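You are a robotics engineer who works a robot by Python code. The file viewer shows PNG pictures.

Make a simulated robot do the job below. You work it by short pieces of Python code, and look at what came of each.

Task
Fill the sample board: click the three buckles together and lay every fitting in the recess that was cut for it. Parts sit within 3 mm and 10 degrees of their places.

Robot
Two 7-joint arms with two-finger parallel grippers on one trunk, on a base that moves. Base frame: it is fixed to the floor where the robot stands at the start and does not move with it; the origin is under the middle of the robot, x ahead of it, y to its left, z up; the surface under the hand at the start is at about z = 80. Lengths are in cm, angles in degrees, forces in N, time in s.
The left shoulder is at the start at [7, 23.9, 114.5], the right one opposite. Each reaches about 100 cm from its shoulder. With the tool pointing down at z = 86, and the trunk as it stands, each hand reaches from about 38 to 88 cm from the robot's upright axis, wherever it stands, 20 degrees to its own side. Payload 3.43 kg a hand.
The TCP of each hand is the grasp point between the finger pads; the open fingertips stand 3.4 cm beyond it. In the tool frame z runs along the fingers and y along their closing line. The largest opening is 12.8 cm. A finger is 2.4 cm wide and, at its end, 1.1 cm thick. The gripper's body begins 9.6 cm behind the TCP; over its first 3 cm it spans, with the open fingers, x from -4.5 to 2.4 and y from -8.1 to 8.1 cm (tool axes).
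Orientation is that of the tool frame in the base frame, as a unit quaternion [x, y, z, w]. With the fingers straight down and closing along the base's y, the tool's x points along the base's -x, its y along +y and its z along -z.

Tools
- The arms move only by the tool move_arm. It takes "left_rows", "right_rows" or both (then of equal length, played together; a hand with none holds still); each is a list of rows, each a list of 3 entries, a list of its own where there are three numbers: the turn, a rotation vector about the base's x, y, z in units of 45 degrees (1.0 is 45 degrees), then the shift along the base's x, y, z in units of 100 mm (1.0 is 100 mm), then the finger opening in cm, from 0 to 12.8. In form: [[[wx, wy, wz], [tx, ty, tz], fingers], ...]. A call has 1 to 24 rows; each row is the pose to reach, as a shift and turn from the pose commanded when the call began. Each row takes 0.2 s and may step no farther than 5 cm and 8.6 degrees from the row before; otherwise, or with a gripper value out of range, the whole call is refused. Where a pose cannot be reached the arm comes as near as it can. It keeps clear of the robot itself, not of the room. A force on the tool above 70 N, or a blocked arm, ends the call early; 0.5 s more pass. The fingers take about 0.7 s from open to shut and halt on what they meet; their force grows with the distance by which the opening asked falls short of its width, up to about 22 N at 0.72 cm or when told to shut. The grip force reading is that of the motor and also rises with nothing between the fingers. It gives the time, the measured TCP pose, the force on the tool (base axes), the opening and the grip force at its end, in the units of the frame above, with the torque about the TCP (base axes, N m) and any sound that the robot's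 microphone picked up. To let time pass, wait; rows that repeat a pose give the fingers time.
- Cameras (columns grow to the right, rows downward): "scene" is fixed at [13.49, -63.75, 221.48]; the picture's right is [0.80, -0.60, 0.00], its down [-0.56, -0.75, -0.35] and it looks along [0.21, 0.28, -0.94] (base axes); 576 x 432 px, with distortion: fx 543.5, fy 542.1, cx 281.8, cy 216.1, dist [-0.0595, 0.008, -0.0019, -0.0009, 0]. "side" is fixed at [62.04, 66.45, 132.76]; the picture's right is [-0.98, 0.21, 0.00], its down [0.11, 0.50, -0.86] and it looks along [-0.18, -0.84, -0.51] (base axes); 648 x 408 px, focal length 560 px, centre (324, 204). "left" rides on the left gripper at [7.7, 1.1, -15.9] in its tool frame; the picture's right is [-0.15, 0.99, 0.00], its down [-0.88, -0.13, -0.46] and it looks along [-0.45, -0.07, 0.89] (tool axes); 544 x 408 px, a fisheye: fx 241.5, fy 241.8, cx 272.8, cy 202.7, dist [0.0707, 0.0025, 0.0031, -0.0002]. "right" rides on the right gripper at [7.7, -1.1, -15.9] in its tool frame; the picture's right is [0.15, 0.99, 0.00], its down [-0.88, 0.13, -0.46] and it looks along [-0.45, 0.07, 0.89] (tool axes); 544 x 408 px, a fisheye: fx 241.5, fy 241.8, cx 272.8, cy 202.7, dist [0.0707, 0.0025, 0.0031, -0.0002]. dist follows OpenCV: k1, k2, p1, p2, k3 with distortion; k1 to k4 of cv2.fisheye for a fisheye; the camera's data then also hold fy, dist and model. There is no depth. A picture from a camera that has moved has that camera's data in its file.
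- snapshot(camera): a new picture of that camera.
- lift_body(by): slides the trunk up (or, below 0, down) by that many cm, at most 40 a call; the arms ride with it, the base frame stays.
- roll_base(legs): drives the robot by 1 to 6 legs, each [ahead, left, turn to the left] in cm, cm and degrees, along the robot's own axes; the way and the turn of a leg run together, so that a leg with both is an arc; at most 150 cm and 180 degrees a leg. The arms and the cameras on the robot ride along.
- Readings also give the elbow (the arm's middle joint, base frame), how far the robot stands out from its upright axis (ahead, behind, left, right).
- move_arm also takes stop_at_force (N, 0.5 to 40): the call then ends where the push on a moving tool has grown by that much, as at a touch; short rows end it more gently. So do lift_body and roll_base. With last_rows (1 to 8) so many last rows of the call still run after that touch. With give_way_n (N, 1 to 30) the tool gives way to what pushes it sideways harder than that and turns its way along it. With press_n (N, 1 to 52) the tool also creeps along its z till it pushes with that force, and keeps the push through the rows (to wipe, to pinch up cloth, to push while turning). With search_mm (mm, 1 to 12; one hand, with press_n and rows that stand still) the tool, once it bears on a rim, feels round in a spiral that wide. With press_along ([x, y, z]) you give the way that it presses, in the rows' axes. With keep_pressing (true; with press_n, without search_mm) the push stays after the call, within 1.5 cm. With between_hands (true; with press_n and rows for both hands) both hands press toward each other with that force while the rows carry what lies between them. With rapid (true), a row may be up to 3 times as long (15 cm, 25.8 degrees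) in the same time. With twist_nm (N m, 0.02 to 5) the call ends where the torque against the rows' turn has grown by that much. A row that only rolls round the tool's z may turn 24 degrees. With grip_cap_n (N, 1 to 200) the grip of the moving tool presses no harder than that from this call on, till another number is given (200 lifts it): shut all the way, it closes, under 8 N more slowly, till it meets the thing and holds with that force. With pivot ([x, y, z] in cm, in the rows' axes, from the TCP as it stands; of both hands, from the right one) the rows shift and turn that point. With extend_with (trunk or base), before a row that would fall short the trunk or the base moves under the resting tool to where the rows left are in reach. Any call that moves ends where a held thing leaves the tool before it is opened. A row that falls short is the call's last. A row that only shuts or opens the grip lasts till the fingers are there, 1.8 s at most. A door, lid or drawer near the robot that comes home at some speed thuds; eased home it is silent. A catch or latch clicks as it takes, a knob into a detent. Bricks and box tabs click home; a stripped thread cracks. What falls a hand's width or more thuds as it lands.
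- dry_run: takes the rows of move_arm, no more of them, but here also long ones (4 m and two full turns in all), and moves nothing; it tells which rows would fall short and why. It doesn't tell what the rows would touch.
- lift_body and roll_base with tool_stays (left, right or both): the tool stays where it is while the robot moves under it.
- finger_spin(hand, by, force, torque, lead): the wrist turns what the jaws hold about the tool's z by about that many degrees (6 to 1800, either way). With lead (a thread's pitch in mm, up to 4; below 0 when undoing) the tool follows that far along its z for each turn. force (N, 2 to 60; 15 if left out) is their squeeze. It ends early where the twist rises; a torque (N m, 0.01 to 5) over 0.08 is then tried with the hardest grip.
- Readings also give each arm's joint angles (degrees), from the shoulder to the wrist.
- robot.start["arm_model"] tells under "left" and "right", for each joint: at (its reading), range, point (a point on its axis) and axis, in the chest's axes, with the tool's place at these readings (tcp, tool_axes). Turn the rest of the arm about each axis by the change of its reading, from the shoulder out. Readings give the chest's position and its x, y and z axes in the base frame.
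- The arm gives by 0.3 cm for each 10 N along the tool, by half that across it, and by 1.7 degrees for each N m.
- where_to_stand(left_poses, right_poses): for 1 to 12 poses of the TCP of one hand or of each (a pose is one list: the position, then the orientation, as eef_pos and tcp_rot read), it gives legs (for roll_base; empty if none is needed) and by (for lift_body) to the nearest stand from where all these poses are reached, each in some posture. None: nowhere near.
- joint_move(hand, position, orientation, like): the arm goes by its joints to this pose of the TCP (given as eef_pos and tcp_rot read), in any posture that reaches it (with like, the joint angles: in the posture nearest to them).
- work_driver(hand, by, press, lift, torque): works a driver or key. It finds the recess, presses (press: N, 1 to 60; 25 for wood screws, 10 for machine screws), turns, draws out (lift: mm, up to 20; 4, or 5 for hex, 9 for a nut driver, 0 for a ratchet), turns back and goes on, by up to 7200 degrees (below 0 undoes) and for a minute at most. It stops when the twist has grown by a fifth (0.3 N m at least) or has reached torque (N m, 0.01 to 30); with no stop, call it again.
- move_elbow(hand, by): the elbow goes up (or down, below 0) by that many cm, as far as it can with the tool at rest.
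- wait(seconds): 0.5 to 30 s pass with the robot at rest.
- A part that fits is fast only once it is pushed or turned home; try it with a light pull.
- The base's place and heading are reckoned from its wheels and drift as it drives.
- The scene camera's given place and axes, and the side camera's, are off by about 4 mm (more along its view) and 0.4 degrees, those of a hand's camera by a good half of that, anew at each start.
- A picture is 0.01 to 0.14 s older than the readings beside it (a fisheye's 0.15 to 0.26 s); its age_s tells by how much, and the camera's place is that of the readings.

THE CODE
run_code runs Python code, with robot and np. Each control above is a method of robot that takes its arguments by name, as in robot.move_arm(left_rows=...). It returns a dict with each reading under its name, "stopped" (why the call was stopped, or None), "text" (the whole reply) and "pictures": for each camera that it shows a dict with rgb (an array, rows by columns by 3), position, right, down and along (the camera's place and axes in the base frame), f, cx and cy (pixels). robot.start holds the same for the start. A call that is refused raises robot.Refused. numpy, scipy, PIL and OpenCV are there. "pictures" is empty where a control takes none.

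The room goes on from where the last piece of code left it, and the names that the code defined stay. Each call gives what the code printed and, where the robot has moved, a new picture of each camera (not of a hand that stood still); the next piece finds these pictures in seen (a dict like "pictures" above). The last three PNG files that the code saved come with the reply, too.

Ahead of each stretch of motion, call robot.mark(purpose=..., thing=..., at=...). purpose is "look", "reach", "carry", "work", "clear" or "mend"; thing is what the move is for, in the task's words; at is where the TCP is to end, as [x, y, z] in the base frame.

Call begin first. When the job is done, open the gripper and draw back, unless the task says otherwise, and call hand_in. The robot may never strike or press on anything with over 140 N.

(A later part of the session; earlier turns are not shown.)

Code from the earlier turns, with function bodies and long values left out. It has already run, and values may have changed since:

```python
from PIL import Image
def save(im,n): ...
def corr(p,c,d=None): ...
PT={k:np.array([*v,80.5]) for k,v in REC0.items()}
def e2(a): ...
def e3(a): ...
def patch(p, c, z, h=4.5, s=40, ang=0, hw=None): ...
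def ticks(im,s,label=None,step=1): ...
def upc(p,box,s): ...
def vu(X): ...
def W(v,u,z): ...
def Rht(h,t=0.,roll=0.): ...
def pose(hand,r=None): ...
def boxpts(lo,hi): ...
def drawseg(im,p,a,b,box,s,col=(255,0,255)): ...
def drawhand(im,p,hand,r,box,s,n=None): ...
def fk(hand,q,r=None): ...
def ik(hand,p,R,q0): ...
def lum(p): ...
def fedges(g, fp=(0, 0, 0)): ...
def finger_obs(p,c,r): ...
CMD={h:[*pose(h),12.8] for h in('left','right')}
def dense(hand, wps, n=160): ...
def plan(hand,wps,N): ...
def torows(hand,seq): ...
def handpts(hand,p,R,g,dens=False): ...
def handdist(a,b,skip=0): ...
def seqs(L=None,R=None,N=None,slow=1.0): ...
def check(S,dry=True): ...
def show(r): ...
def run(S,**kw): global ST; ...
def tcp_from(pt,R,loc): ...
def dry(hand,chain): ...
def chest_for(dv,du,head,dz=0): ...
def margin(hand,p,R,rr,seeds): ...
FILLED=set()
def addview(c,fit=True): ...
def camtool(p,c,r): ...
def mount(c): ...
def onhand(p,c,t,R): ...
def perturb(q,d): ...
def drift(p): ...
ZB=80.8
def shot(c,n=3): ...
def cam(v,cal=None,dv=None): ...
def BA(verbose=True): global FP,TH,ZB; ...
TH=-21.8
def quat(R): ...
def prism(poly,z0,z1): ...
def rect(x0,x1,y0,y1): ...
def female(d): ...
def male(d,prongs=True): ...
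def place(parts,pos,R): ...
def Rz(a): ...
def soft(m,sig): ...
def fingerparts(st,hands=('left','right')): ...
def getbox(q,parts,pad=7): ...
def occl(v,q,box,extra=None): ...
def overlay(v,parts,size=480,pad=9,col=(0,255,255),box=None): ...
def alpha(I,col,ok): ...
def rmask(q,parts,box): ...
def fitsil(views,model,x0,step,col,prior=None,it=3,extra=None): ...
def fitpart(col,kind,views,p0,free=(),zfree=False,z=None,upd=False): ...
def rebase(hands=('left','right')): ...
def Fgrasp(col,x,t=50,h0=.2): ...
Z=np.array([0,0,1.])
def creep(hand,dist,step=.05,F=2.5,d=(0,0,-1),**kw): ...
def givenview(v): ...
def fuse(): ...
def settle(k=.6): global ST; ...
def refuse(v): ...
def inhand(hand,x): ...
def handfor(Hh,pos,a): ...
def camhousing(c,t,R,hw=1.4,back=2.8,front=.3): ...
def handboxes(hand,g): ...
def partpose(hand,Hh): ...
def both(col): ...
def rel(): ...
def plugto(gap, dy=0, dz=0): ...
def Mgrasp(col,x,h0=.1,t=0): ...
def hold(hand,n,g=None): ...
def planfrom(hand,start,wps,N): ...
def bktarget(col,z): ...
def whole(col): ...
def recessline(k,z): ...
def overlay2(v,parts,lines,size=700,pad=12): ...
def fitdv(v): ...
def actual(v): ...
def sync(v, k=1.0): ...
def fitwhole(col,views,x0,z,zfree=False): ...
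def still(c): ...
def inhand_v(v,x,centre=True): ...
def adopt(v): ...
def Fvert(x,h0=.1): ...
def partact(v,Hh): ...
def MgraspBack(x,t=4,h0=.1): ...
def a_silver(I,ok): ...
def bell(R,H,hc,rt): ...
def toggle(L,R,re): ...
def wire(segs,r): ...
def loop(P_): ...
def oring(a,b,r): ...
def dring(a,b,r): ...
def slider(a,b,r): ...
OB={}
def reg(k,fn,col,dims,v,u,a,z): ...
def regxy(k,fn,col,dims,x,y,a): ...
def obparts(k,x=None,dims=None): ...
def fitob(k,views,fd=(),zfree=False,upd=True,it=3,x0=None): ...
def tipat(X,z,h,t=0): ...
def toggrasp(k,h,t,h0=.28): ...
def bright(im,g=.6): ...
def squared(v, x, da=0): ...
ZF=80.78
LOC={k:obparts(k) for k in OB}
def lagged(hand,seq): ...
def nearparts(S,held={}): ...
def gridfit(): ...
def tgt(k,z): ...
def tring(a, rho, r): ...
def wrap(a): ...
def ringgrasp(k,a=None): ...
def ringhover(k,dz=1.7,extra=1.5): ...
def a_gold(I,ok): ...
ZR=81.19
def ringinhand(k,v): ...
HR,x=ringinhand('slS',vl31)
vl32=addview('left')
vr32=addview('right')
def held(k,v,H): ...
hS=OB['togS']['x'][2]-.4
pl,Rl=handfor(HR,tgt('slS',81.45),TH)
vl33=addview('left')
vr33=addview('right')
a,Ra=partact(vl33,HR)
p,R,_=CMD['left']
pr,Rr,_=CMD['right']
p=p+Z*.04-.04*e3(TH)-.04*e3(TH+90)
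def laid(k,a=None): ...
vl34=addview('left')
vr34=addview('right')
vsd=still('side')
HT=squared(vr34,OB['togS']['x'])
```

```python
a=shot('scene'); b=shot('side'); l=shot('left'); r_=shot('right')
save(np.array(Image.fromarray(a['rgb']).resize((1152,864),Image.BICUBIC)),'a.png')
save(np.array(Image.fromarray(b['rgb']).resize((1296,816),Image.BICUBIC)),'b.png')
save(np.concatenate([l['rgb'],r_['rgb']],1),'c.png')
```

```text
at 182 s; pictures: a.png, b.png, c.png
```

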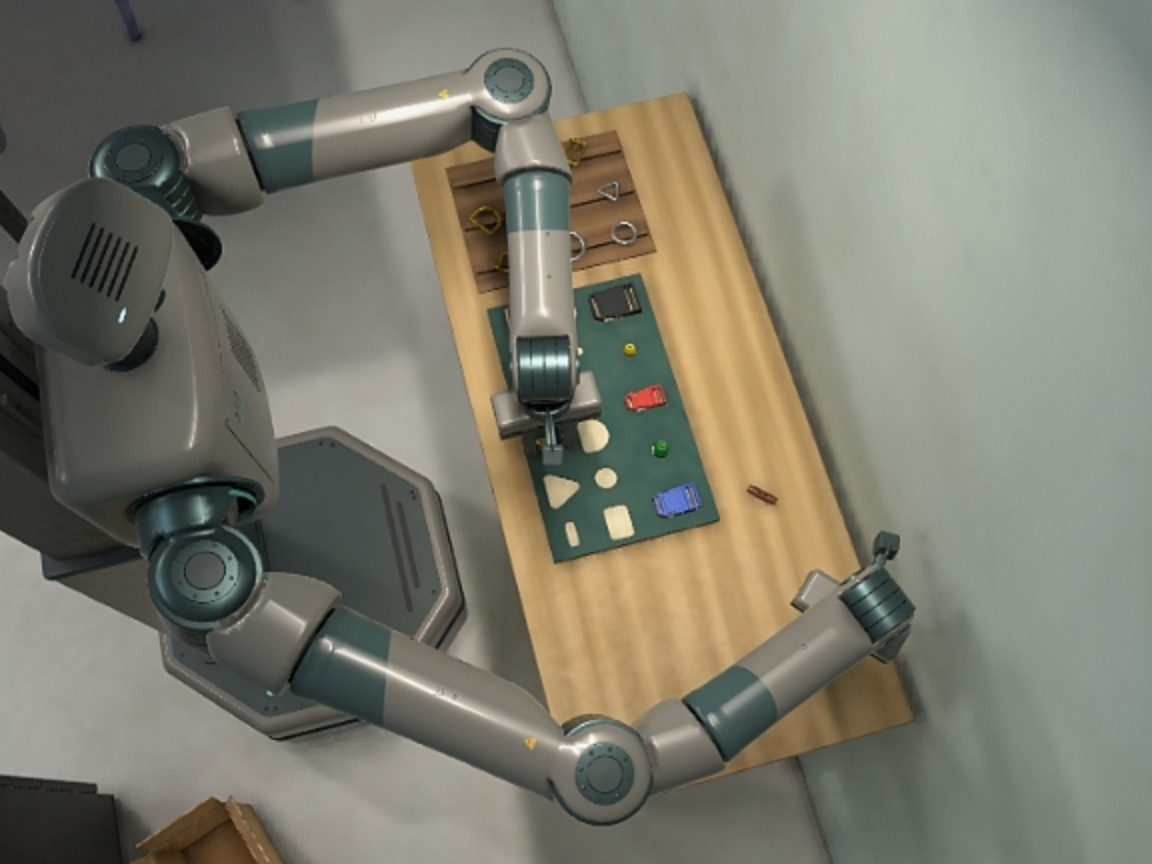

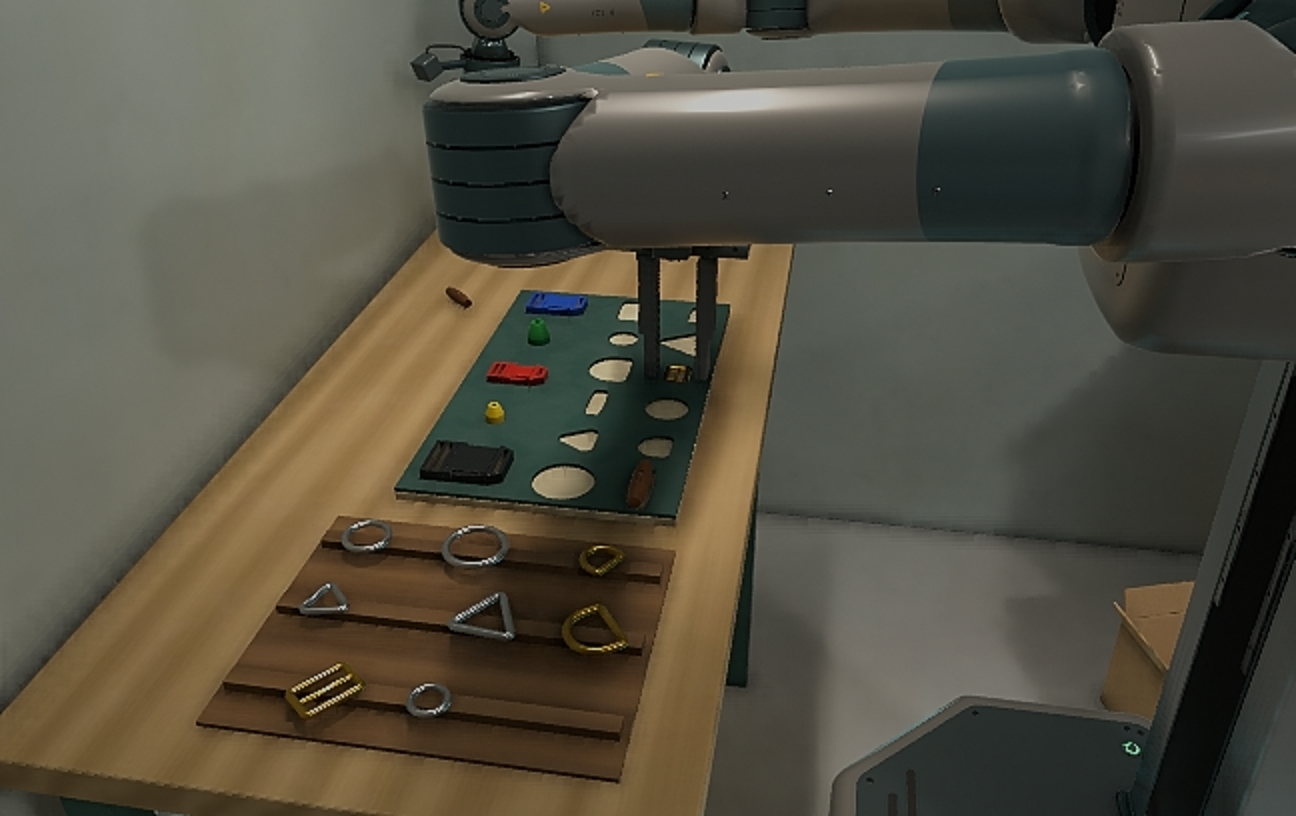

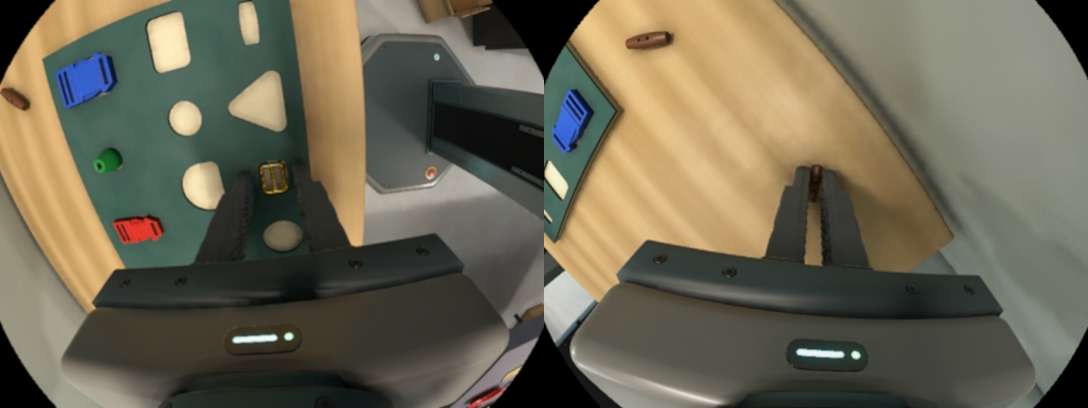

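```python
LOC.pop('togS',None)
pl,Rl,gl=CMD['left']; pr,Rr,gr=CMD['right']
k='dS'
p,R,g=ringhover(k); print(vu(p[:2]),p[2],g,ringgrasp(k))
L=[(pl+3.3*Z,Rl,gl),(p+2.0*Z,R,g),(p,R,g)]
p2,R2=handfor(HT,tgt('togS',82.0),TH+90); print(vu(p2[:2]),p2[2],np.degrees(np.arctan2(R2[1,0],R2[0,0])))
Rw=[(pr+4.5*Z-1.5*e3(TH),Rr,0),(p2+2.5*Z,R2,0),(p2,R2,0)]
S=seqs(L=L,R=Rw); check(S); nearparts(S,{'right':((-1.9,-.55,3.0),(1.4,.55,3.9))})
```

```text
[47.91150798 22.18008798] 86.29 4.0640678721047125 (array([52.72006313,  2.83969077]), np.float64(-146.04564029984735), 2.5640678721047125)
[ 46.48234604 -19.55541523] 85.79618343682378 68.18899084894068
left rows 14 max v 54.9 min z 81.62 | right rows 14 max v 81.4 min z 80.73 | hands apart 25.3
every row is in reach
left nearest [('slS', 0.66), ('dS', 1.61), ('togL', 2.57)]
right nearest [('blue', 5.54), ('slS', 9.0)]
at 182 s; pictures: scene, side
```

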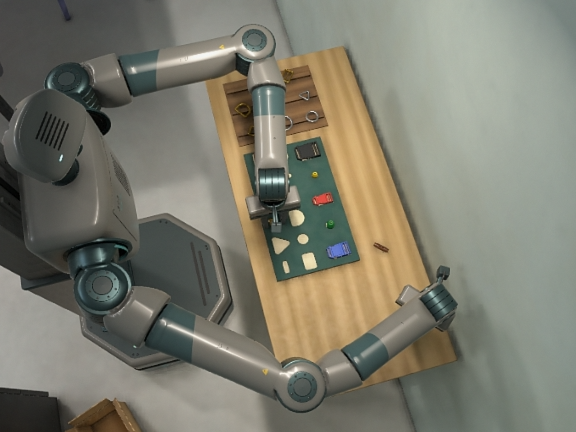

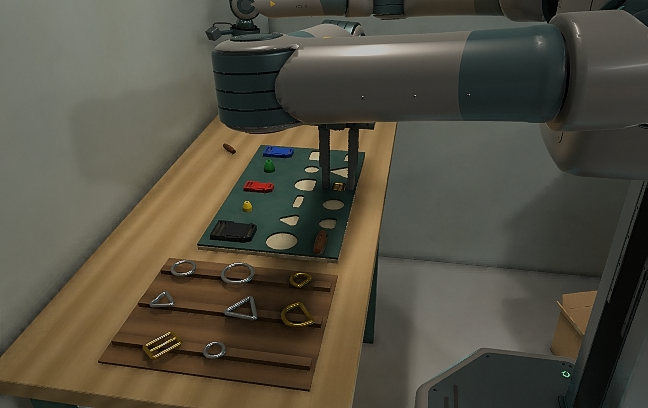

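```python
robot.mark(purpose='carry',thing='small toggle (right hand); the left hand reaches for the small D-ring',at=[float(x) for x in p2])
run(S); settle()
vl=addview('left'); fitdv(vl); print(np.round(vl['dv'],2)); x=fitob('dS',[vl])
vr=addview('right'); fitdv(vr); print(np.round(vr['dv'],2))
pa,Ra=partact(vr,HT); print('toggle off',np.round(vu(pa[:2])-vu(tgt('togS',82)[:2]),2),pa[2],np.degrees(np.arctan2(Ra[1,0],Ra[0,0]))-TH)
save(np.concatenate([overlay(vl,obparts('dS'),600),overlay2(vr,held('togS',vr,HT),[recessline('togS',ZB)],600)],1),'a.png')
```

```text
left [52.58  2.88 86.33] err [-0.14  0.04  0.04] [-0.29  0.15  0.12] gap 4.0 grip 0.1 F [0.0, -0.4, 0.6] T [0.02, -0.01, 0.0] q [ 89  49 -98 127 -96  83 -46] elb [ 55  37 115]
right [ 35.9  -35.3   85.91] err [-0.02  0.09  0.11] [ 0.09 -0.41  0.13] gap 1.04 grip 20.1 F [-0.1, 1.0, -0.1] T [-0.02, 0.02, 0.0] q [ 72  49 -78 129 -99  90 -12] elb [ 14 -64 107]
stopped: None | time_s: 185.5 / left joints allow a turn about the tool's z of: [120.0, -220.0] / right joints allow a turn about the tool's z of: [180.0, -160.0]
left recesses ['oL', 'triS', 'dS'] finger pts 0
[ 0.02 -0.04 -0.01  0.03 -0.04 -0.1 ]
dS vu [47.94 22.17] a-TH -31.4 z 81.19 dims []
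right recesses ['dL', 'oS', 'slL', 'triL'] finger pts 0
[ 0.02  0.    0.01  0.09 -0.07  0.03]
toggle off [-0.08  0.15] 82.05319222020137 90.14314596660158
at 186 s; pictures: scene, right, left, side, a.png
```

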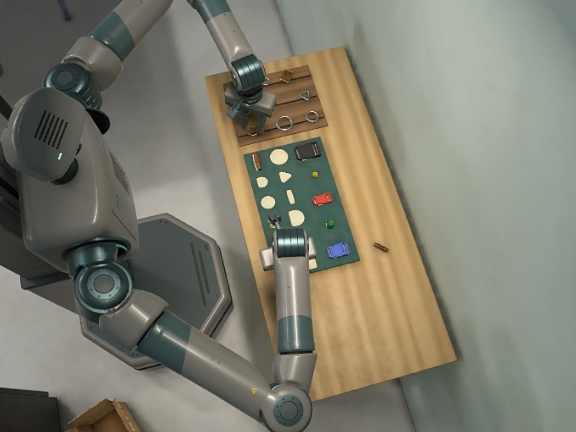

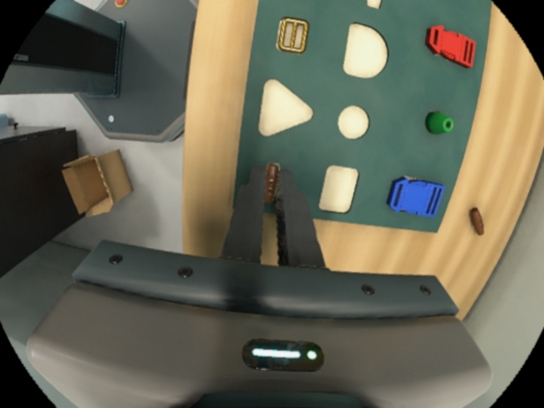

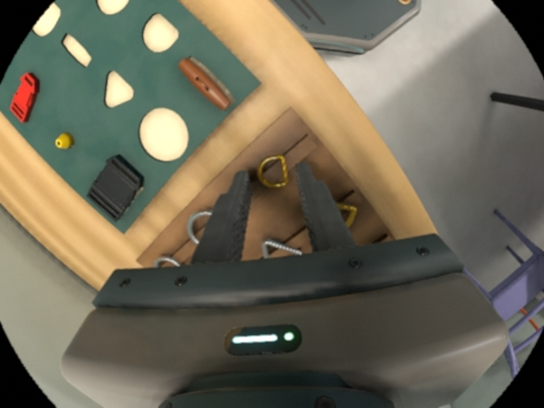

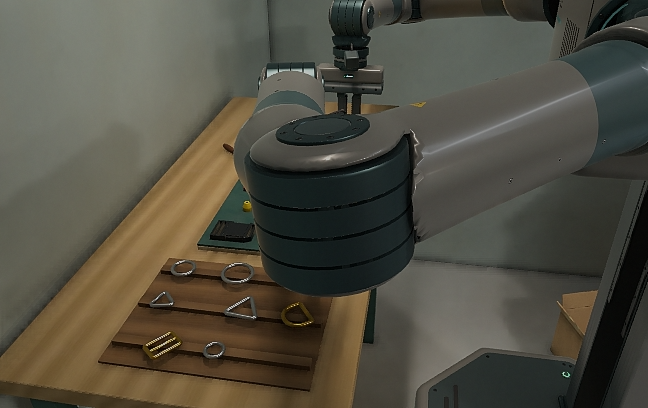

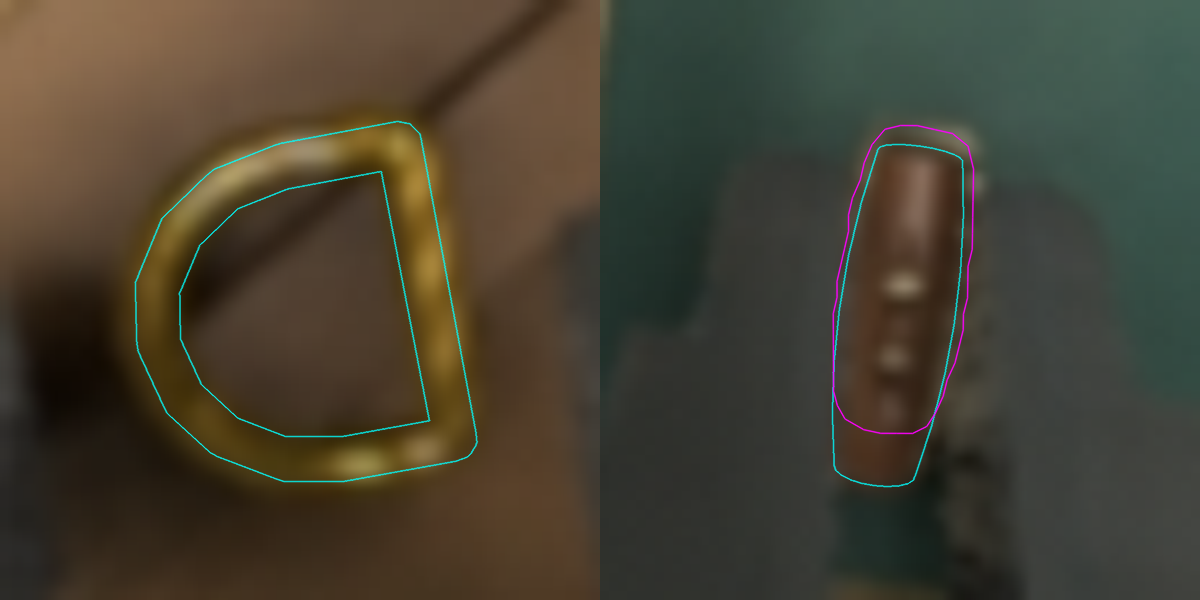

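```python
sync(vl,.6); sync(vr,.6)
c,h,w=ringgrasp('dS'); p,R=tipat(c,ZR+.3,h)
p2,R2=handfor(HT,tgt('togS',81.3),TH+90)
S=seqs(L=[(p,R,w+1.1)],R=[(p2,R2,0)],N=4)
robot.mark(purpose='carry',thing='small toggle into its recess',at=[float(x) for x in p2-.4*Z])
run(S)
creep('right',.7,.07,2.5); settle()
vr=addview('right'); fitdv(vr); pa,Ra=partact(vr,HT); print('toggle off',np.round(vu(pa[:2])-vu(tgt('togS',82)[:2]),2),pa[2],np.degrees(np.arctan2(Ra[1,0],Ra[0,0]))-TH)
vl=addview('left'); fitdv(vl); x=fitob('dS',[vl]); print(inhand_v(vl,x)[0])
save(np.concatenate([overlay(vl,obparts('dS'),600,pad=20),overlay2(vr,held('togS',vr,HT),[recessline('togS',ZB)],600)],1),'a.png')
```

```text
left [52.76  2.95 84.87] err [ 0.02  0.13 -0.02] [ 0.14 -0.07  0.13] gap 3.71 grip 0.1 F [0.0, 0.2, -0.2] T [0.02, -0.02, -0.02] q [ 88  49 -99 126 -98  82 -43] elb [ 55  37 114]
right [ 35.93 -35.61  85.14] err [ 0.01 -0.22  0.04] [-0.2   0.22  0.16] gap 1.04 grip 20.8 F [0.1, 0.0, 0.5] T [-0.02, -0.01, -0.01] q [  72   49  -79  129 -100   90  -12] elb [ 14 -64 106]
stopped: None | time_s: 187.2 / left joints allow a turn about the tool's z of: [130.0, -210.0] / right joints allow a turn about the tool's z of: [180.0, -160.0]
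left [52.77  2.96 84.84] err [ 0.03  0.14 -0.05] [0.22 0.07 0.28] gap 3.71 grip 0.2 F [-0.3, -0.3, -0.2] T [0.01, 0.0, 0.0] q [ 88  49 -99 126 -98  82 -43] elb [ 55  37 114]
right [ 35.9  -35.44  84.67] err [0. 0. 0.] [0. 0. 0.] gap 1.04 grip 20.4 F [0.9, 1.4, 0.7] T [-0.05, 0.03, 0.0] q [  71   49  -79  128 -100   90  -12] elb [ 14 -63 106]
stopped: stopped in row 9 (right hand): the force on the tool changed by as much as was asked; the commanded pose now lies on the row's line, as far along as the tool got | time_s: 189.6 / right joints allow a turn about the tool's z of: [190.0, -160.0] / stopped in row 9 (right hand): the force on the tool changed by as much as was asked; the commanded pose now lies on the row's line, as far along as the tool got
right recesses ['dL', 'oS', 'slL', 'triL'] finger pts 0
toggle off [ 0.03 -0.01] 80.94645207825067 90.16427835178044
left recesses ['oL', 'triS'] finger pts 0
dS vu [47.93 22.16] a-TH -32.7 z 81.19 dims []
[ 0.05230313 -0.05119495  3.68377036]
at 190 s; pictures: scene, right, left, side, a.png
```

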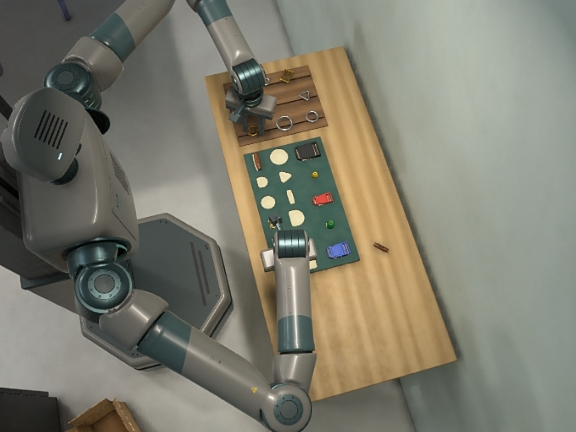

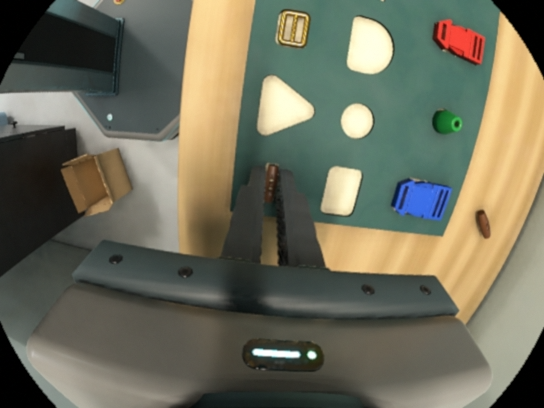

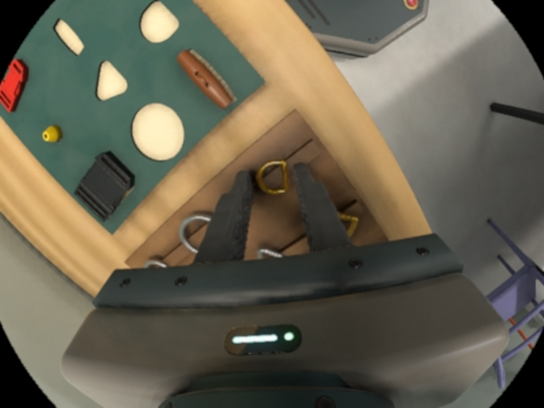

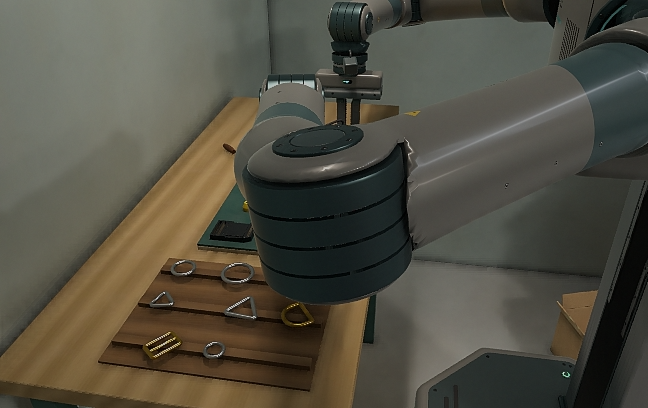

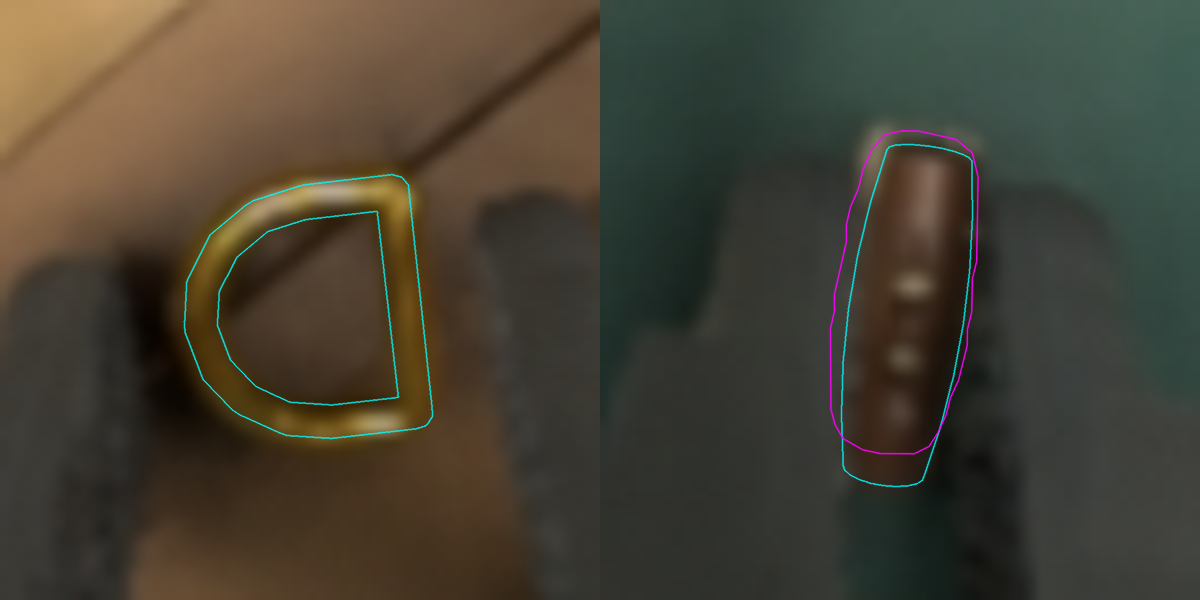

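```python
def closerows(hand,w,dz=.02):
    p,R,g=CMD[hand]; return [(p+dz*Z,R,x) for x in (w+.7,w+.3,w-.1,0,0,0)]
def openrows(hand,w,dz=.04,n=6):
    p,R,g=CMD[hand]; return [(p+dz*Z,R,x) for x in (w+.1,w+.35,w+.85,w+1.35,w+1.35,w+1.35)[:n]]
robot.mark(purpose='reach',thing='small D-ring',at=[float(x) for x in p-.3*Z])
creep('left',.7,.07,2.5)
print('tips at',pose('left')[0][2]-3.4)
robot.mark(purpose='clear',thing='small toggle (right hand lets go); the left hand grips the small D-ring',at=[float(x) for x in CMD['right'][0]])
run({'left':closerows('left',w),'right':openrows('right',1.04)}); settle()
FILLED.add('togS'); LOC['togS']=laid('togS')
vl=addview('left'); fitdv(vl); HR,x=ringinhand('dS',vl); LOC.pop('dS')
vr=addview('right'); fitdv(vr)
save(np.concatenate([overlay(vl,held('dS',vl,HR),600,pad=20),overlay2(vr,laid('togS'),[recessline('togS',ZB)],600)],1),'a.png')
```

```text
left [52.68  2.93 84.63] err [0. 0. 0.] [0. 0. 0.] gap 3.71 grip 0.0 F [0.1, 0.0, 0.0] T [-0.01, -0.03, 0.01] q [ 87  49 -99 126 -98  82 -43] elb [ 55  37 114]
right [ 35.9  -35.45  84.67] err [ 0.02 -0.   -0.01] [ 0.01  0.02 -0.  ] gap 1.04 grip 20.4 F [0.7, -0.4, 0.2] T [0.02, 0.01, -0.02] q [  71   49  -79  128 -100   90  -12] elb [ 14 -63 106]
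stopped: stopped in row 7 (left hand): the force on the tool changed by as much as was asked; the commanded pose now lies on the row's line, as far along as the tool got | time_s: 191.9 / left joints allow a turn about the tool's z of: [130.0, -220.0] / stopped in row 7 (left hand): the force on the tool changed by as much as was asked; the commanded pose now lies on the row's line, as far along as the tool got
tips at 81.22999999999999
left [52.79  2.93 84.71] err [0.11 0.   0.06] [-0.04  0.11 -0.25] gap 2.61 grip 22.1 F [0.7, 0.0, -0.9] T [0.03, 0.0, 0.01] q [ 87  49 -99 126 -98  82 -43] elb [ 55  37 114]
right [ 35.79 -35.52  84.75] err [-0.09 -0.07  0.03] [0.1  0.08 0.1 ] gap 2.46 grip 0.1 F [0.1, 0.5, -0.3] T [0.03, 0.04, -0.02] q [  71   49  -79  128 -100   90  -12] elb [ 13 -64 106]
stopped: None | time_s: 193.9 / left joints allow a turn about the tool's z of: [130.0, -220.0] / right joints allow a turn about the tool's z of: [190.0, -160.0]
left recesses ['oL', 'triS'] finger pts 0
dS vu [47.89 22.12] a-TH -31.6 z 81.31 dims []
in hand [ 0.17 -0.01  3.43] yaw off square 0.2
right recesses ['dL', 'oS', 'slL', 'triL'] finger pts 0
at 194 s; pictures: scene, right, left, side, a.png
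```

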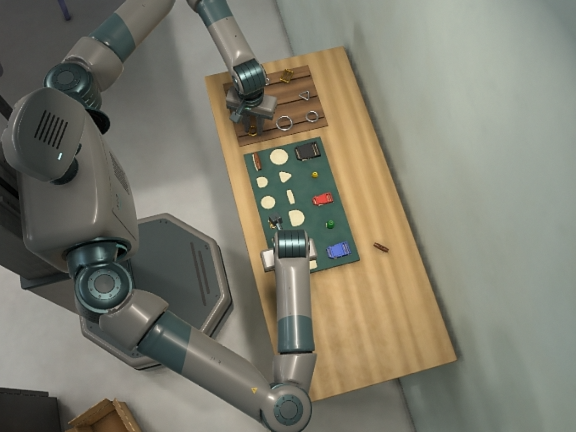

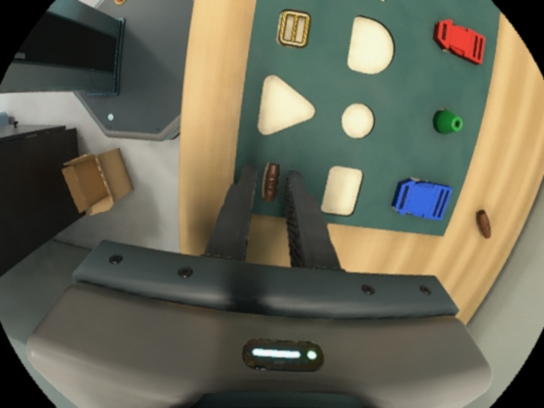

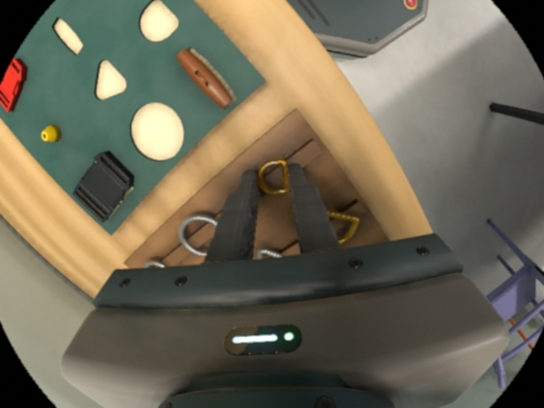

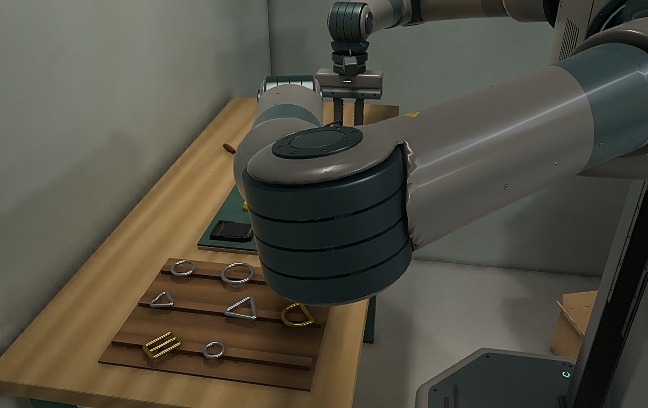

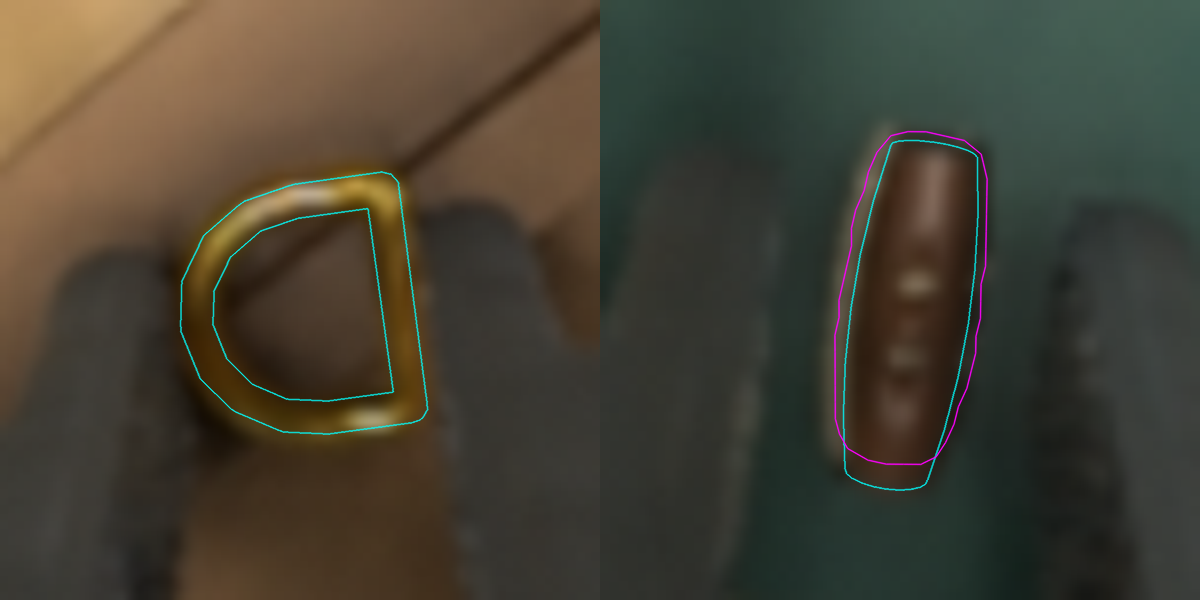

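```python
HR[0][1]=0
pl,Rl,gl=CMD['left']; pr,Rr,gr=CMD['right']
p,R=handfor(HR,tgt('dS',82.0),TH); print(np.degrees(np.arctan2(R[1,0],R[0,0])))
L=[(pl+3.5*Z,Rl,0),(p+2.8*Z,R,0),(p,R,0)]
hM=OB['togM']['x'][2]; print(hM)
p2,R2=toggrasp('togM',hM,0,h0=2.0)
Rw=[(pr+4.5*Z,Rr,gr),(p2+4*Z,R2,2.6),(p2,R2,2.6)]
S=seqs(L=L,R=Rw); check(S); nearparts(S,{'left':((-1.5,-1.3,3.0),(1.7,1.3,3.45))})
```

```text
-111.75760856607457
115.10105581629509
left rows 13 max v 55.0 min z 81.56 | right rows 13 max v 79.1 min z 81.67 | hands apart 18.8
every row is in reach
left nearest [('togL', 1.99), ('dL', 2.76), ('oL', 4.21)]
right nearest [('togS', 0.56), ('togM', 1.28), ('blue', 3.85)]
at 194 s; pictures: scene, side
```

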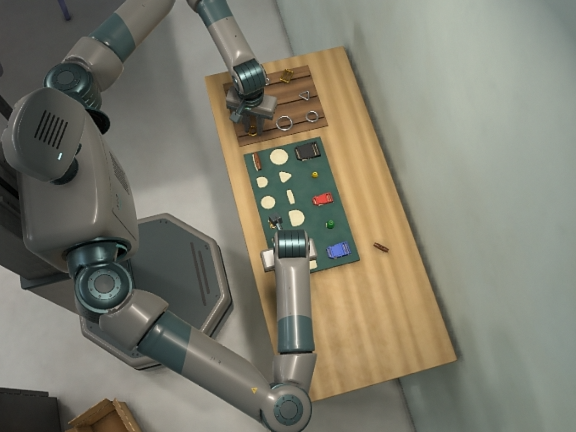

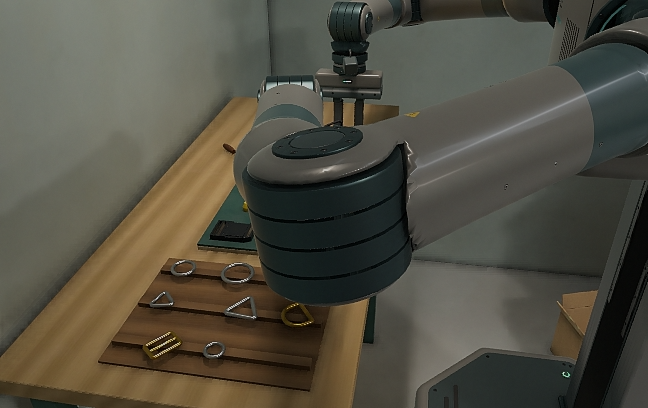

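```python
robot.mark(purpose='carry',thing='small D-ring (left hand); the right hand reaches for the medium toggle',at=[float(x) for x in p])
run(S); settle()
def rep(k,v,H,a0=0):
    pa,Ra=partact(v,H); print(k,'off',np.round(vu(pa[:2])-vu(tgt(k,82)[:2]),2),'z %.2f'%pa[2],'yaw %.1f'%((np.degrees(np.arctan2(Ra[1,0],Ra[0,0]))-TH-a0+180)%360-180))
vl=addview('left'); fitdv(vl); print(np.round(vl['dv'],2)); rep('dS',vl,HR)
vr=addview('right'); fitdv(vr); print(np.round(vr['dv'],2)); x=fitob('togM',[vr],upd=False)
save(np.concatenate([overlay2(vl,held('dS',vl,HR),[recessline('dS',ZB)],600),overlay(vr,obparts('togM'),600),overlay(vr,obparts('togM',x),600)],1),'a.png')
```

```text
left [ 45.57 -11.46  85.37] err [ 0.07 -0.05 -0.06] [-0.03 -0.02 -0.  ] gap 2.61 grip 21.2 F [-1.0, 1.3, -0.5] T [-0.01, 0.02, -0.01] q [ 86  26 -96 122 -97  85   6] elb [ 58  20 112]
right [ 60.1  -46.13  85.57] err [0.21 0.05 0.22] [ 0.07 -0.32 -0.19] gap 2.57 grip 0.1 F [-0.5, 0.6, 0.7] T [0.0, -0.04, 0.01] q [  80   29  -81   73 -100   91  -93] elb [ 27 -56 109]
stopped: None | time_s: 197.7 / left joints allow a turn about the tool's z of: [180.0, -170.0] / right joints allow a turn about the tool's z of: [270.0, -70.0]
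left recesses ['triS', 'dL', 'oM'] finger pts 0
[-0.09 -0.02 -0.02 -0.22  0.18  0.05]
dS off [ 0.07 -0.1 ] z 81.93 yaw 0.0
right recesses [] finger pts 0
[0. 0. 0. 0. 0. 0.]
togM vu [ 72.83 -20.78] a-TH 135.0 z 79.95 dims []
at 198 s; pictures: scene, right, left, side, a.png
```

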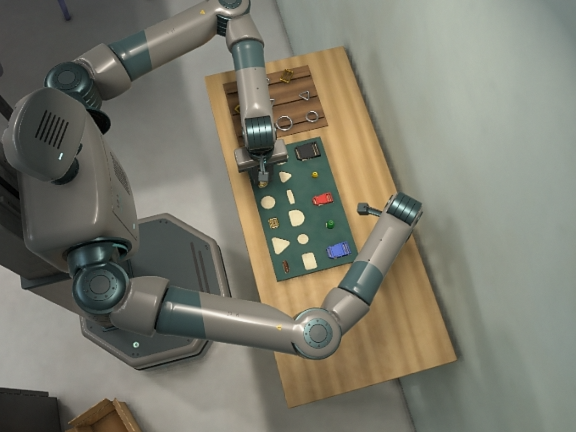

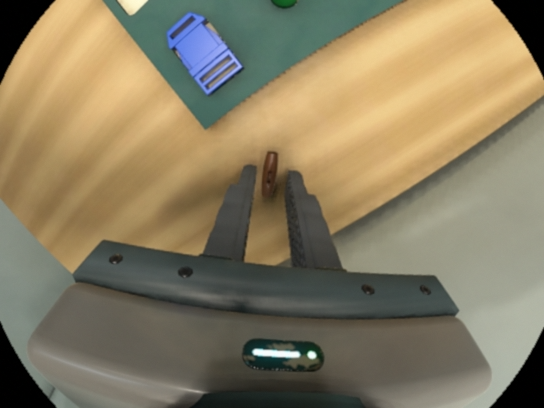

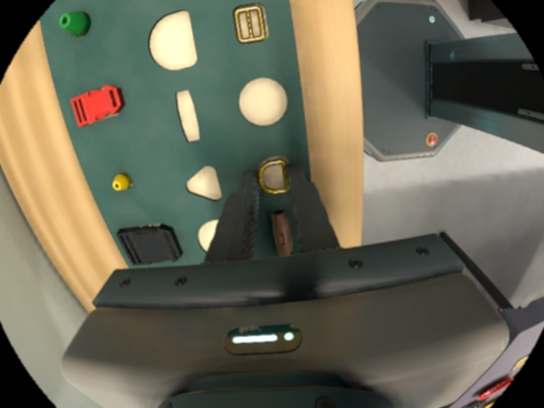

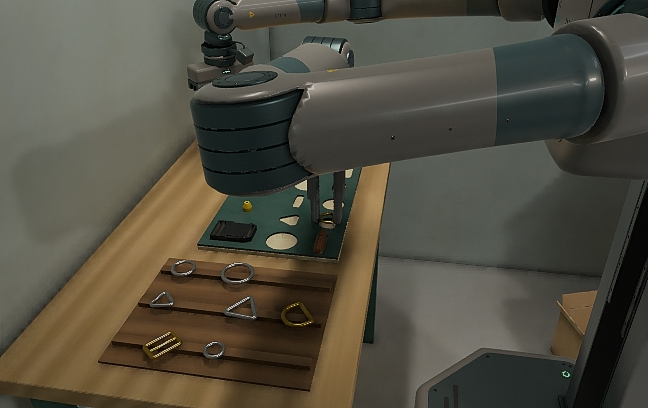

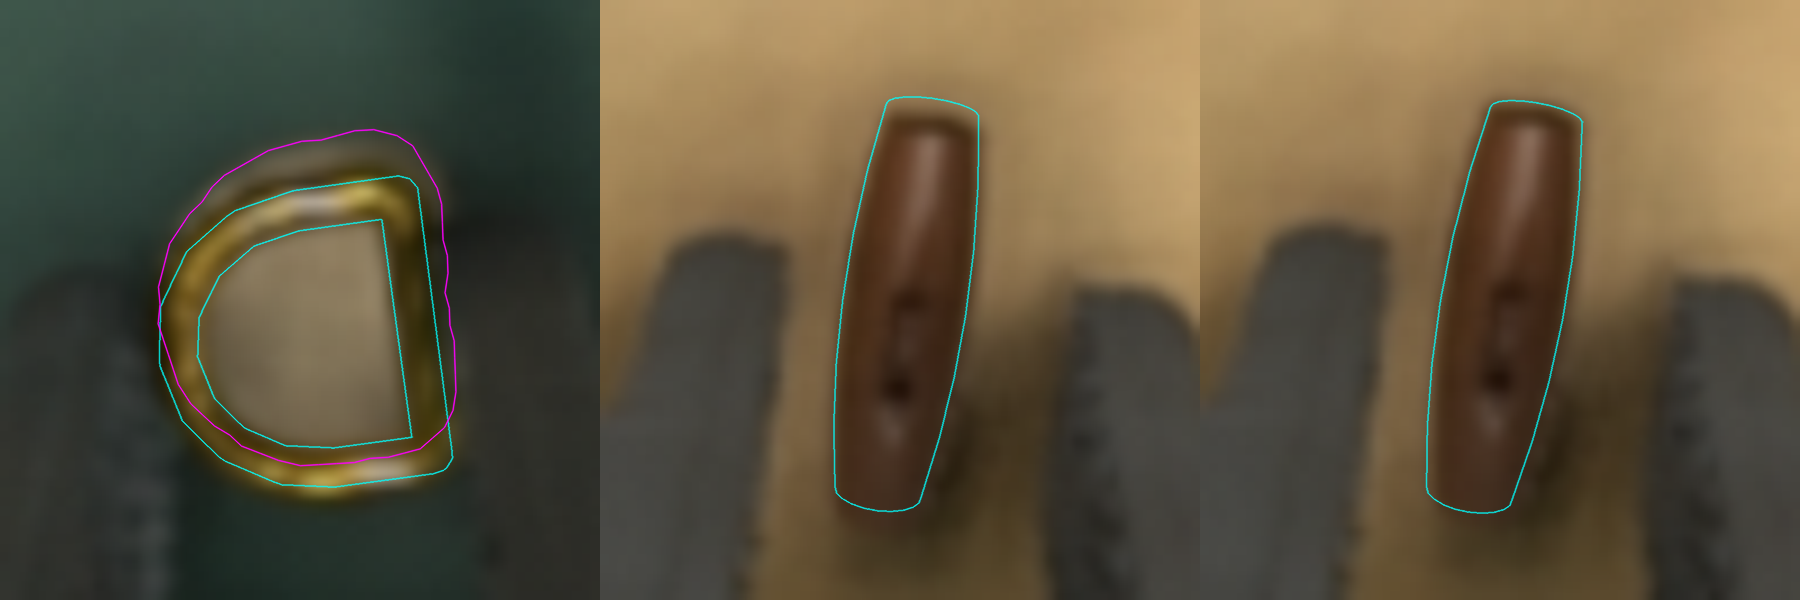

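```python
OB['togM']['x']=x[:4].copy()
sync(vl,.6)
p,R=handfor(HR,tgt('dS',81.45),TH)
hM=OB['togM']['x'][2]; p2,R2=toggrasp('togM',hM,0,h0=.25)
S=seqs(L=[(p,R,0)],R=[(p2,R2,2.4)],N=4)
robot.mark(purpose='carry',thing='small D-ring into its recess',at=[float(x) for x in p-.3*Z])
run(S)
creep('left',.7,.07,2.5); settle()
vl=addview('left'); fitdv(vl); print(np.round(vl['dv'],2)); rep('dS',vl,HR)
vr=addview('right'); fitdv(vr); x=fitob('togM',[vr],upd=False); print(inhand_v(vr,x)[0])
save(np.concatenate([overlay2(vl,held('dS',vl,HR),[recessline('dS',ZB)],600),overlay(vr,obparts('togM',x),600)],1),'a.png')
```

```text
left [ 45.36 -11.27  84.86] err [-0.14  0.14 -0.02] [ 0.35 -0.17 -0.1 ] gap 2.61 grip 21.1 F [0.0, 0.6, -0.7] T [-0.01, 0.03, 0.02] q [ 86  26 -97 122 -98  85   7] elb [ 58  20 112]
right [ 60.   -46.25  83.46] err [ 0.06  0.05 -0.14] [-0.03  0.16 -0.01] gap 2.45 grip 0.0 F [0.2, -0.3, 0.2] T [-0.01, -0.01, 0.0] q [  79   28  -82   72 -100   90  -92] elb [ 27 -55 108]
stopped: None | time_s: 199.3 / left joints allow a turn about the tool's z of: [180.0, -170.0] / right joints allow a turn about the tool's z of: [280.0, -80.0]
left [ 45.29 -11.37  84.67] err [0. 0. 0.] [0. 0. 0.] gap 2.61 grip 21.7 F [-0.4, 0.2, 0.3] T [-0.01, 0.01, 0.0] q [ 86  26 -97 122 -98  85   7] elb [ 58  20 112]
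right [ 60.   -46.26  83.45] err [ 0.06  0.04 -0.15] [-0.03  0.16 -0.11] gap 2.45 grip 0.0 F [0.0, -0.1, -0.2] T [0.01, 0.02, -0.02] q [  79   28  -82   72 -100   90  -92] elb [ 27 -55 108]
stopped: stopped in row 7 (left hand): the force on the tool changed by as much as was asked; the commanded pose now lies on the row's line, as far along as the tool got | time_s: 201.1 / left joints allow a turn about the tool's z of: [180.0, -170.0] / stopped in row 7 (left hand): the force on the tool changed by as much as was asked; the commanded pose now lies on the row's line, as far along as the tool got
left recesses ['triS', 'dL', 'oM'] finger pts 0
[-0.03 -0.08 -0.01 -0.27  0.14  0.05]
dS off [-0.15 -0.01] z 81.27 yaw -0.0
right recesses [] finger pts 0
togM vu [ 72.74 -20.7 ] a-TH 135.2 z 79.95 dims []
[ 0.08424372 -0.04480521  3.51668594]
at 202 s; pictures: scene, right, left, side, a.png
```

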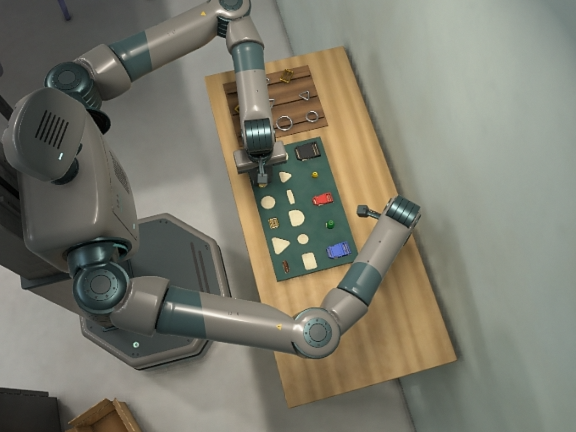

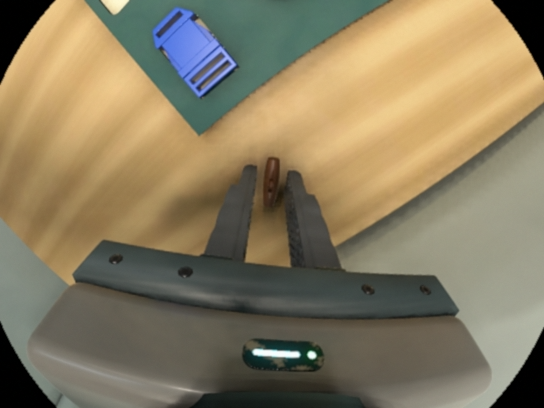

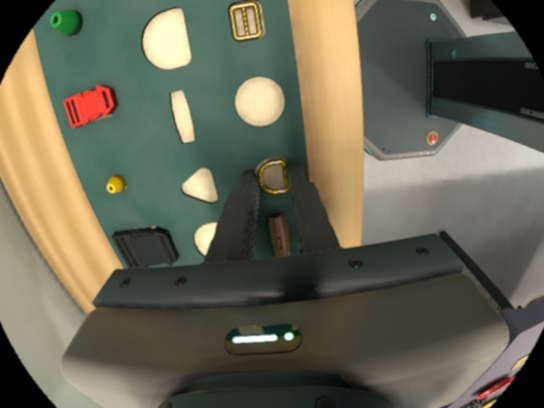

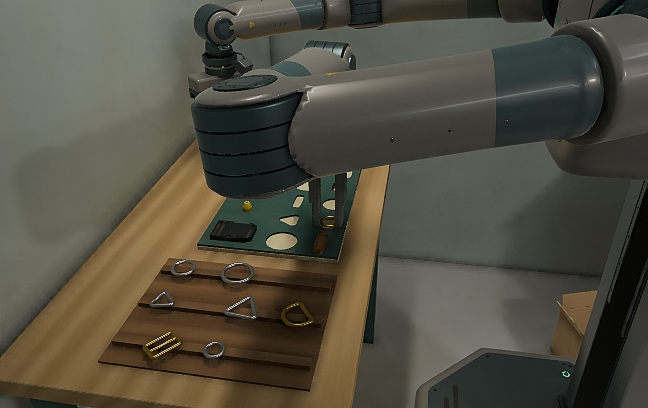

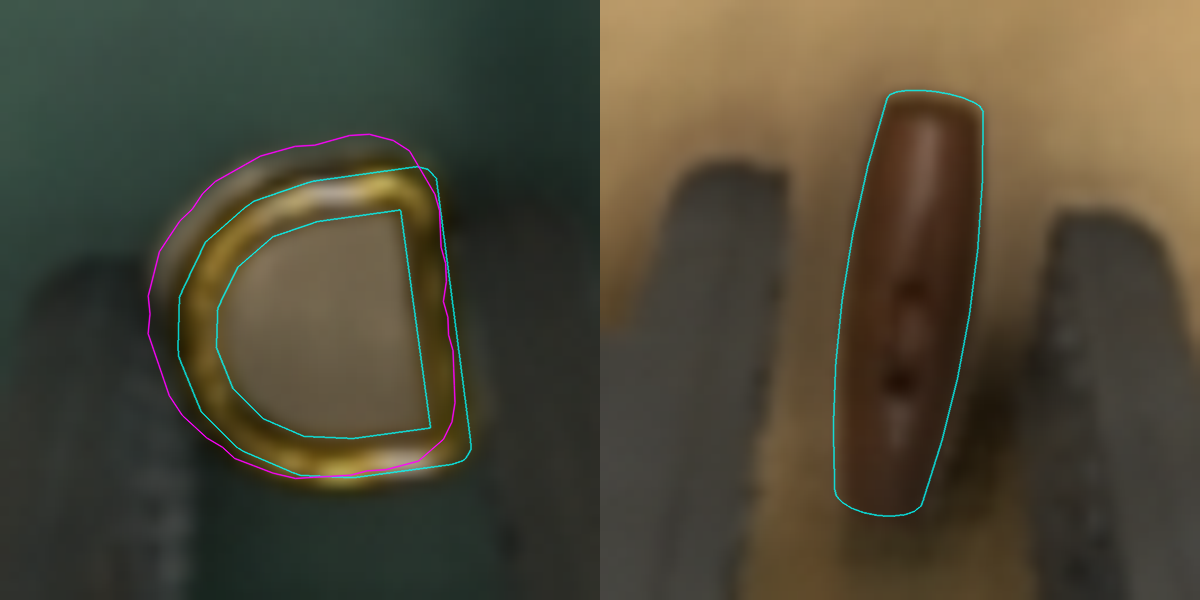

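```python
OB['togM']['x']=x[:4].copy()
pl,Rl,_=CMD['left']; pn=pl+.14*e3(TH)+.04*Z
pr,Rr,_=CMD['right']; prn=pr+.06*Z
robot.mark(purpose='reach',thing='medium toggle (right hand grips); the left hand centres the small D-ring',at=[float(x) for x in prn])
run({'left':[(pn,Rl,0)]*6,'right':[(prn,Rr,g) for g in (1.9,1.5,1.1,0,0,0)]}); settle()
vl=addview('left'); fitdv(vl); print(np.round(vl['dv'],2)); rep('dS',vl,HR)
vr=addview('right'); fitdv(vr); x=fitob('togM',[vr],upd=False); print(inhand_v(vr,x)[0]); HT=squared(vr,x); HT[0][1]=0; print(HT)
save(np.concatenate([overlay2(vl,held('dS',vl,HR),[recessline('dS',ZB)],600),overlay(vr,held('togM',vr,HT),600)],1),'a.png')
```

```text
left [ 45.48 -11.39  84.65] err [ 0.01 -0.02 -0.09] [-0.02 -0.02 -0.03] gap 2.61 grip 21.5 F [-0.3, 0.3, -0.1] T [0.02, 0.0, 0.0] q [ 86  26 -97 122 -98  85   7] elb [ 58  20 112]
right [ 60.02 -46.24  83.65] err [0.07 0.03 0.07] [ 0.12  0.16 -0.05] gap 1.23 grip 20.6 F [-0.6, 0.4, -0.4] T [-0.01, -0.02, -0.01] q [  79   28  -82   72 -100   90  -92] elb [ 27 -56 108]
stopped: None | time_s: 203.4 / left joints allow a turn about the tool's z of: [180.0, -170.0] / right joints allow a turn about the tool's z of: [280.0, -80.0]
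left recesses ['triS', 'dL', 'oM'] finger pts 0
[-0.   -0.02  0.04 -0.34  0.08  0.12]
dS off [0.05 0.03] z 81.25 yaw 0.0
right recesses [] finger pts 0
togM vu [ 72.77 -20.88] a-TH 130.7 z 79.95 dims []
[-0.00545892 -0.12544574  3.76199565]
[array([-0.00545892,  0.        ,  3.76199565]), array([[ 9.99992622e-01, -1.19586905e-05,  3.84130007e-03],
       [ 1.75021913e-17, -9.99995154e-01, -3.11317323e-03],
       [ 3.84131869e-03,  3.11315026e-03, -9.99987776e-01]])]
at 204 s; pictures: scene, right, side, a.png
```

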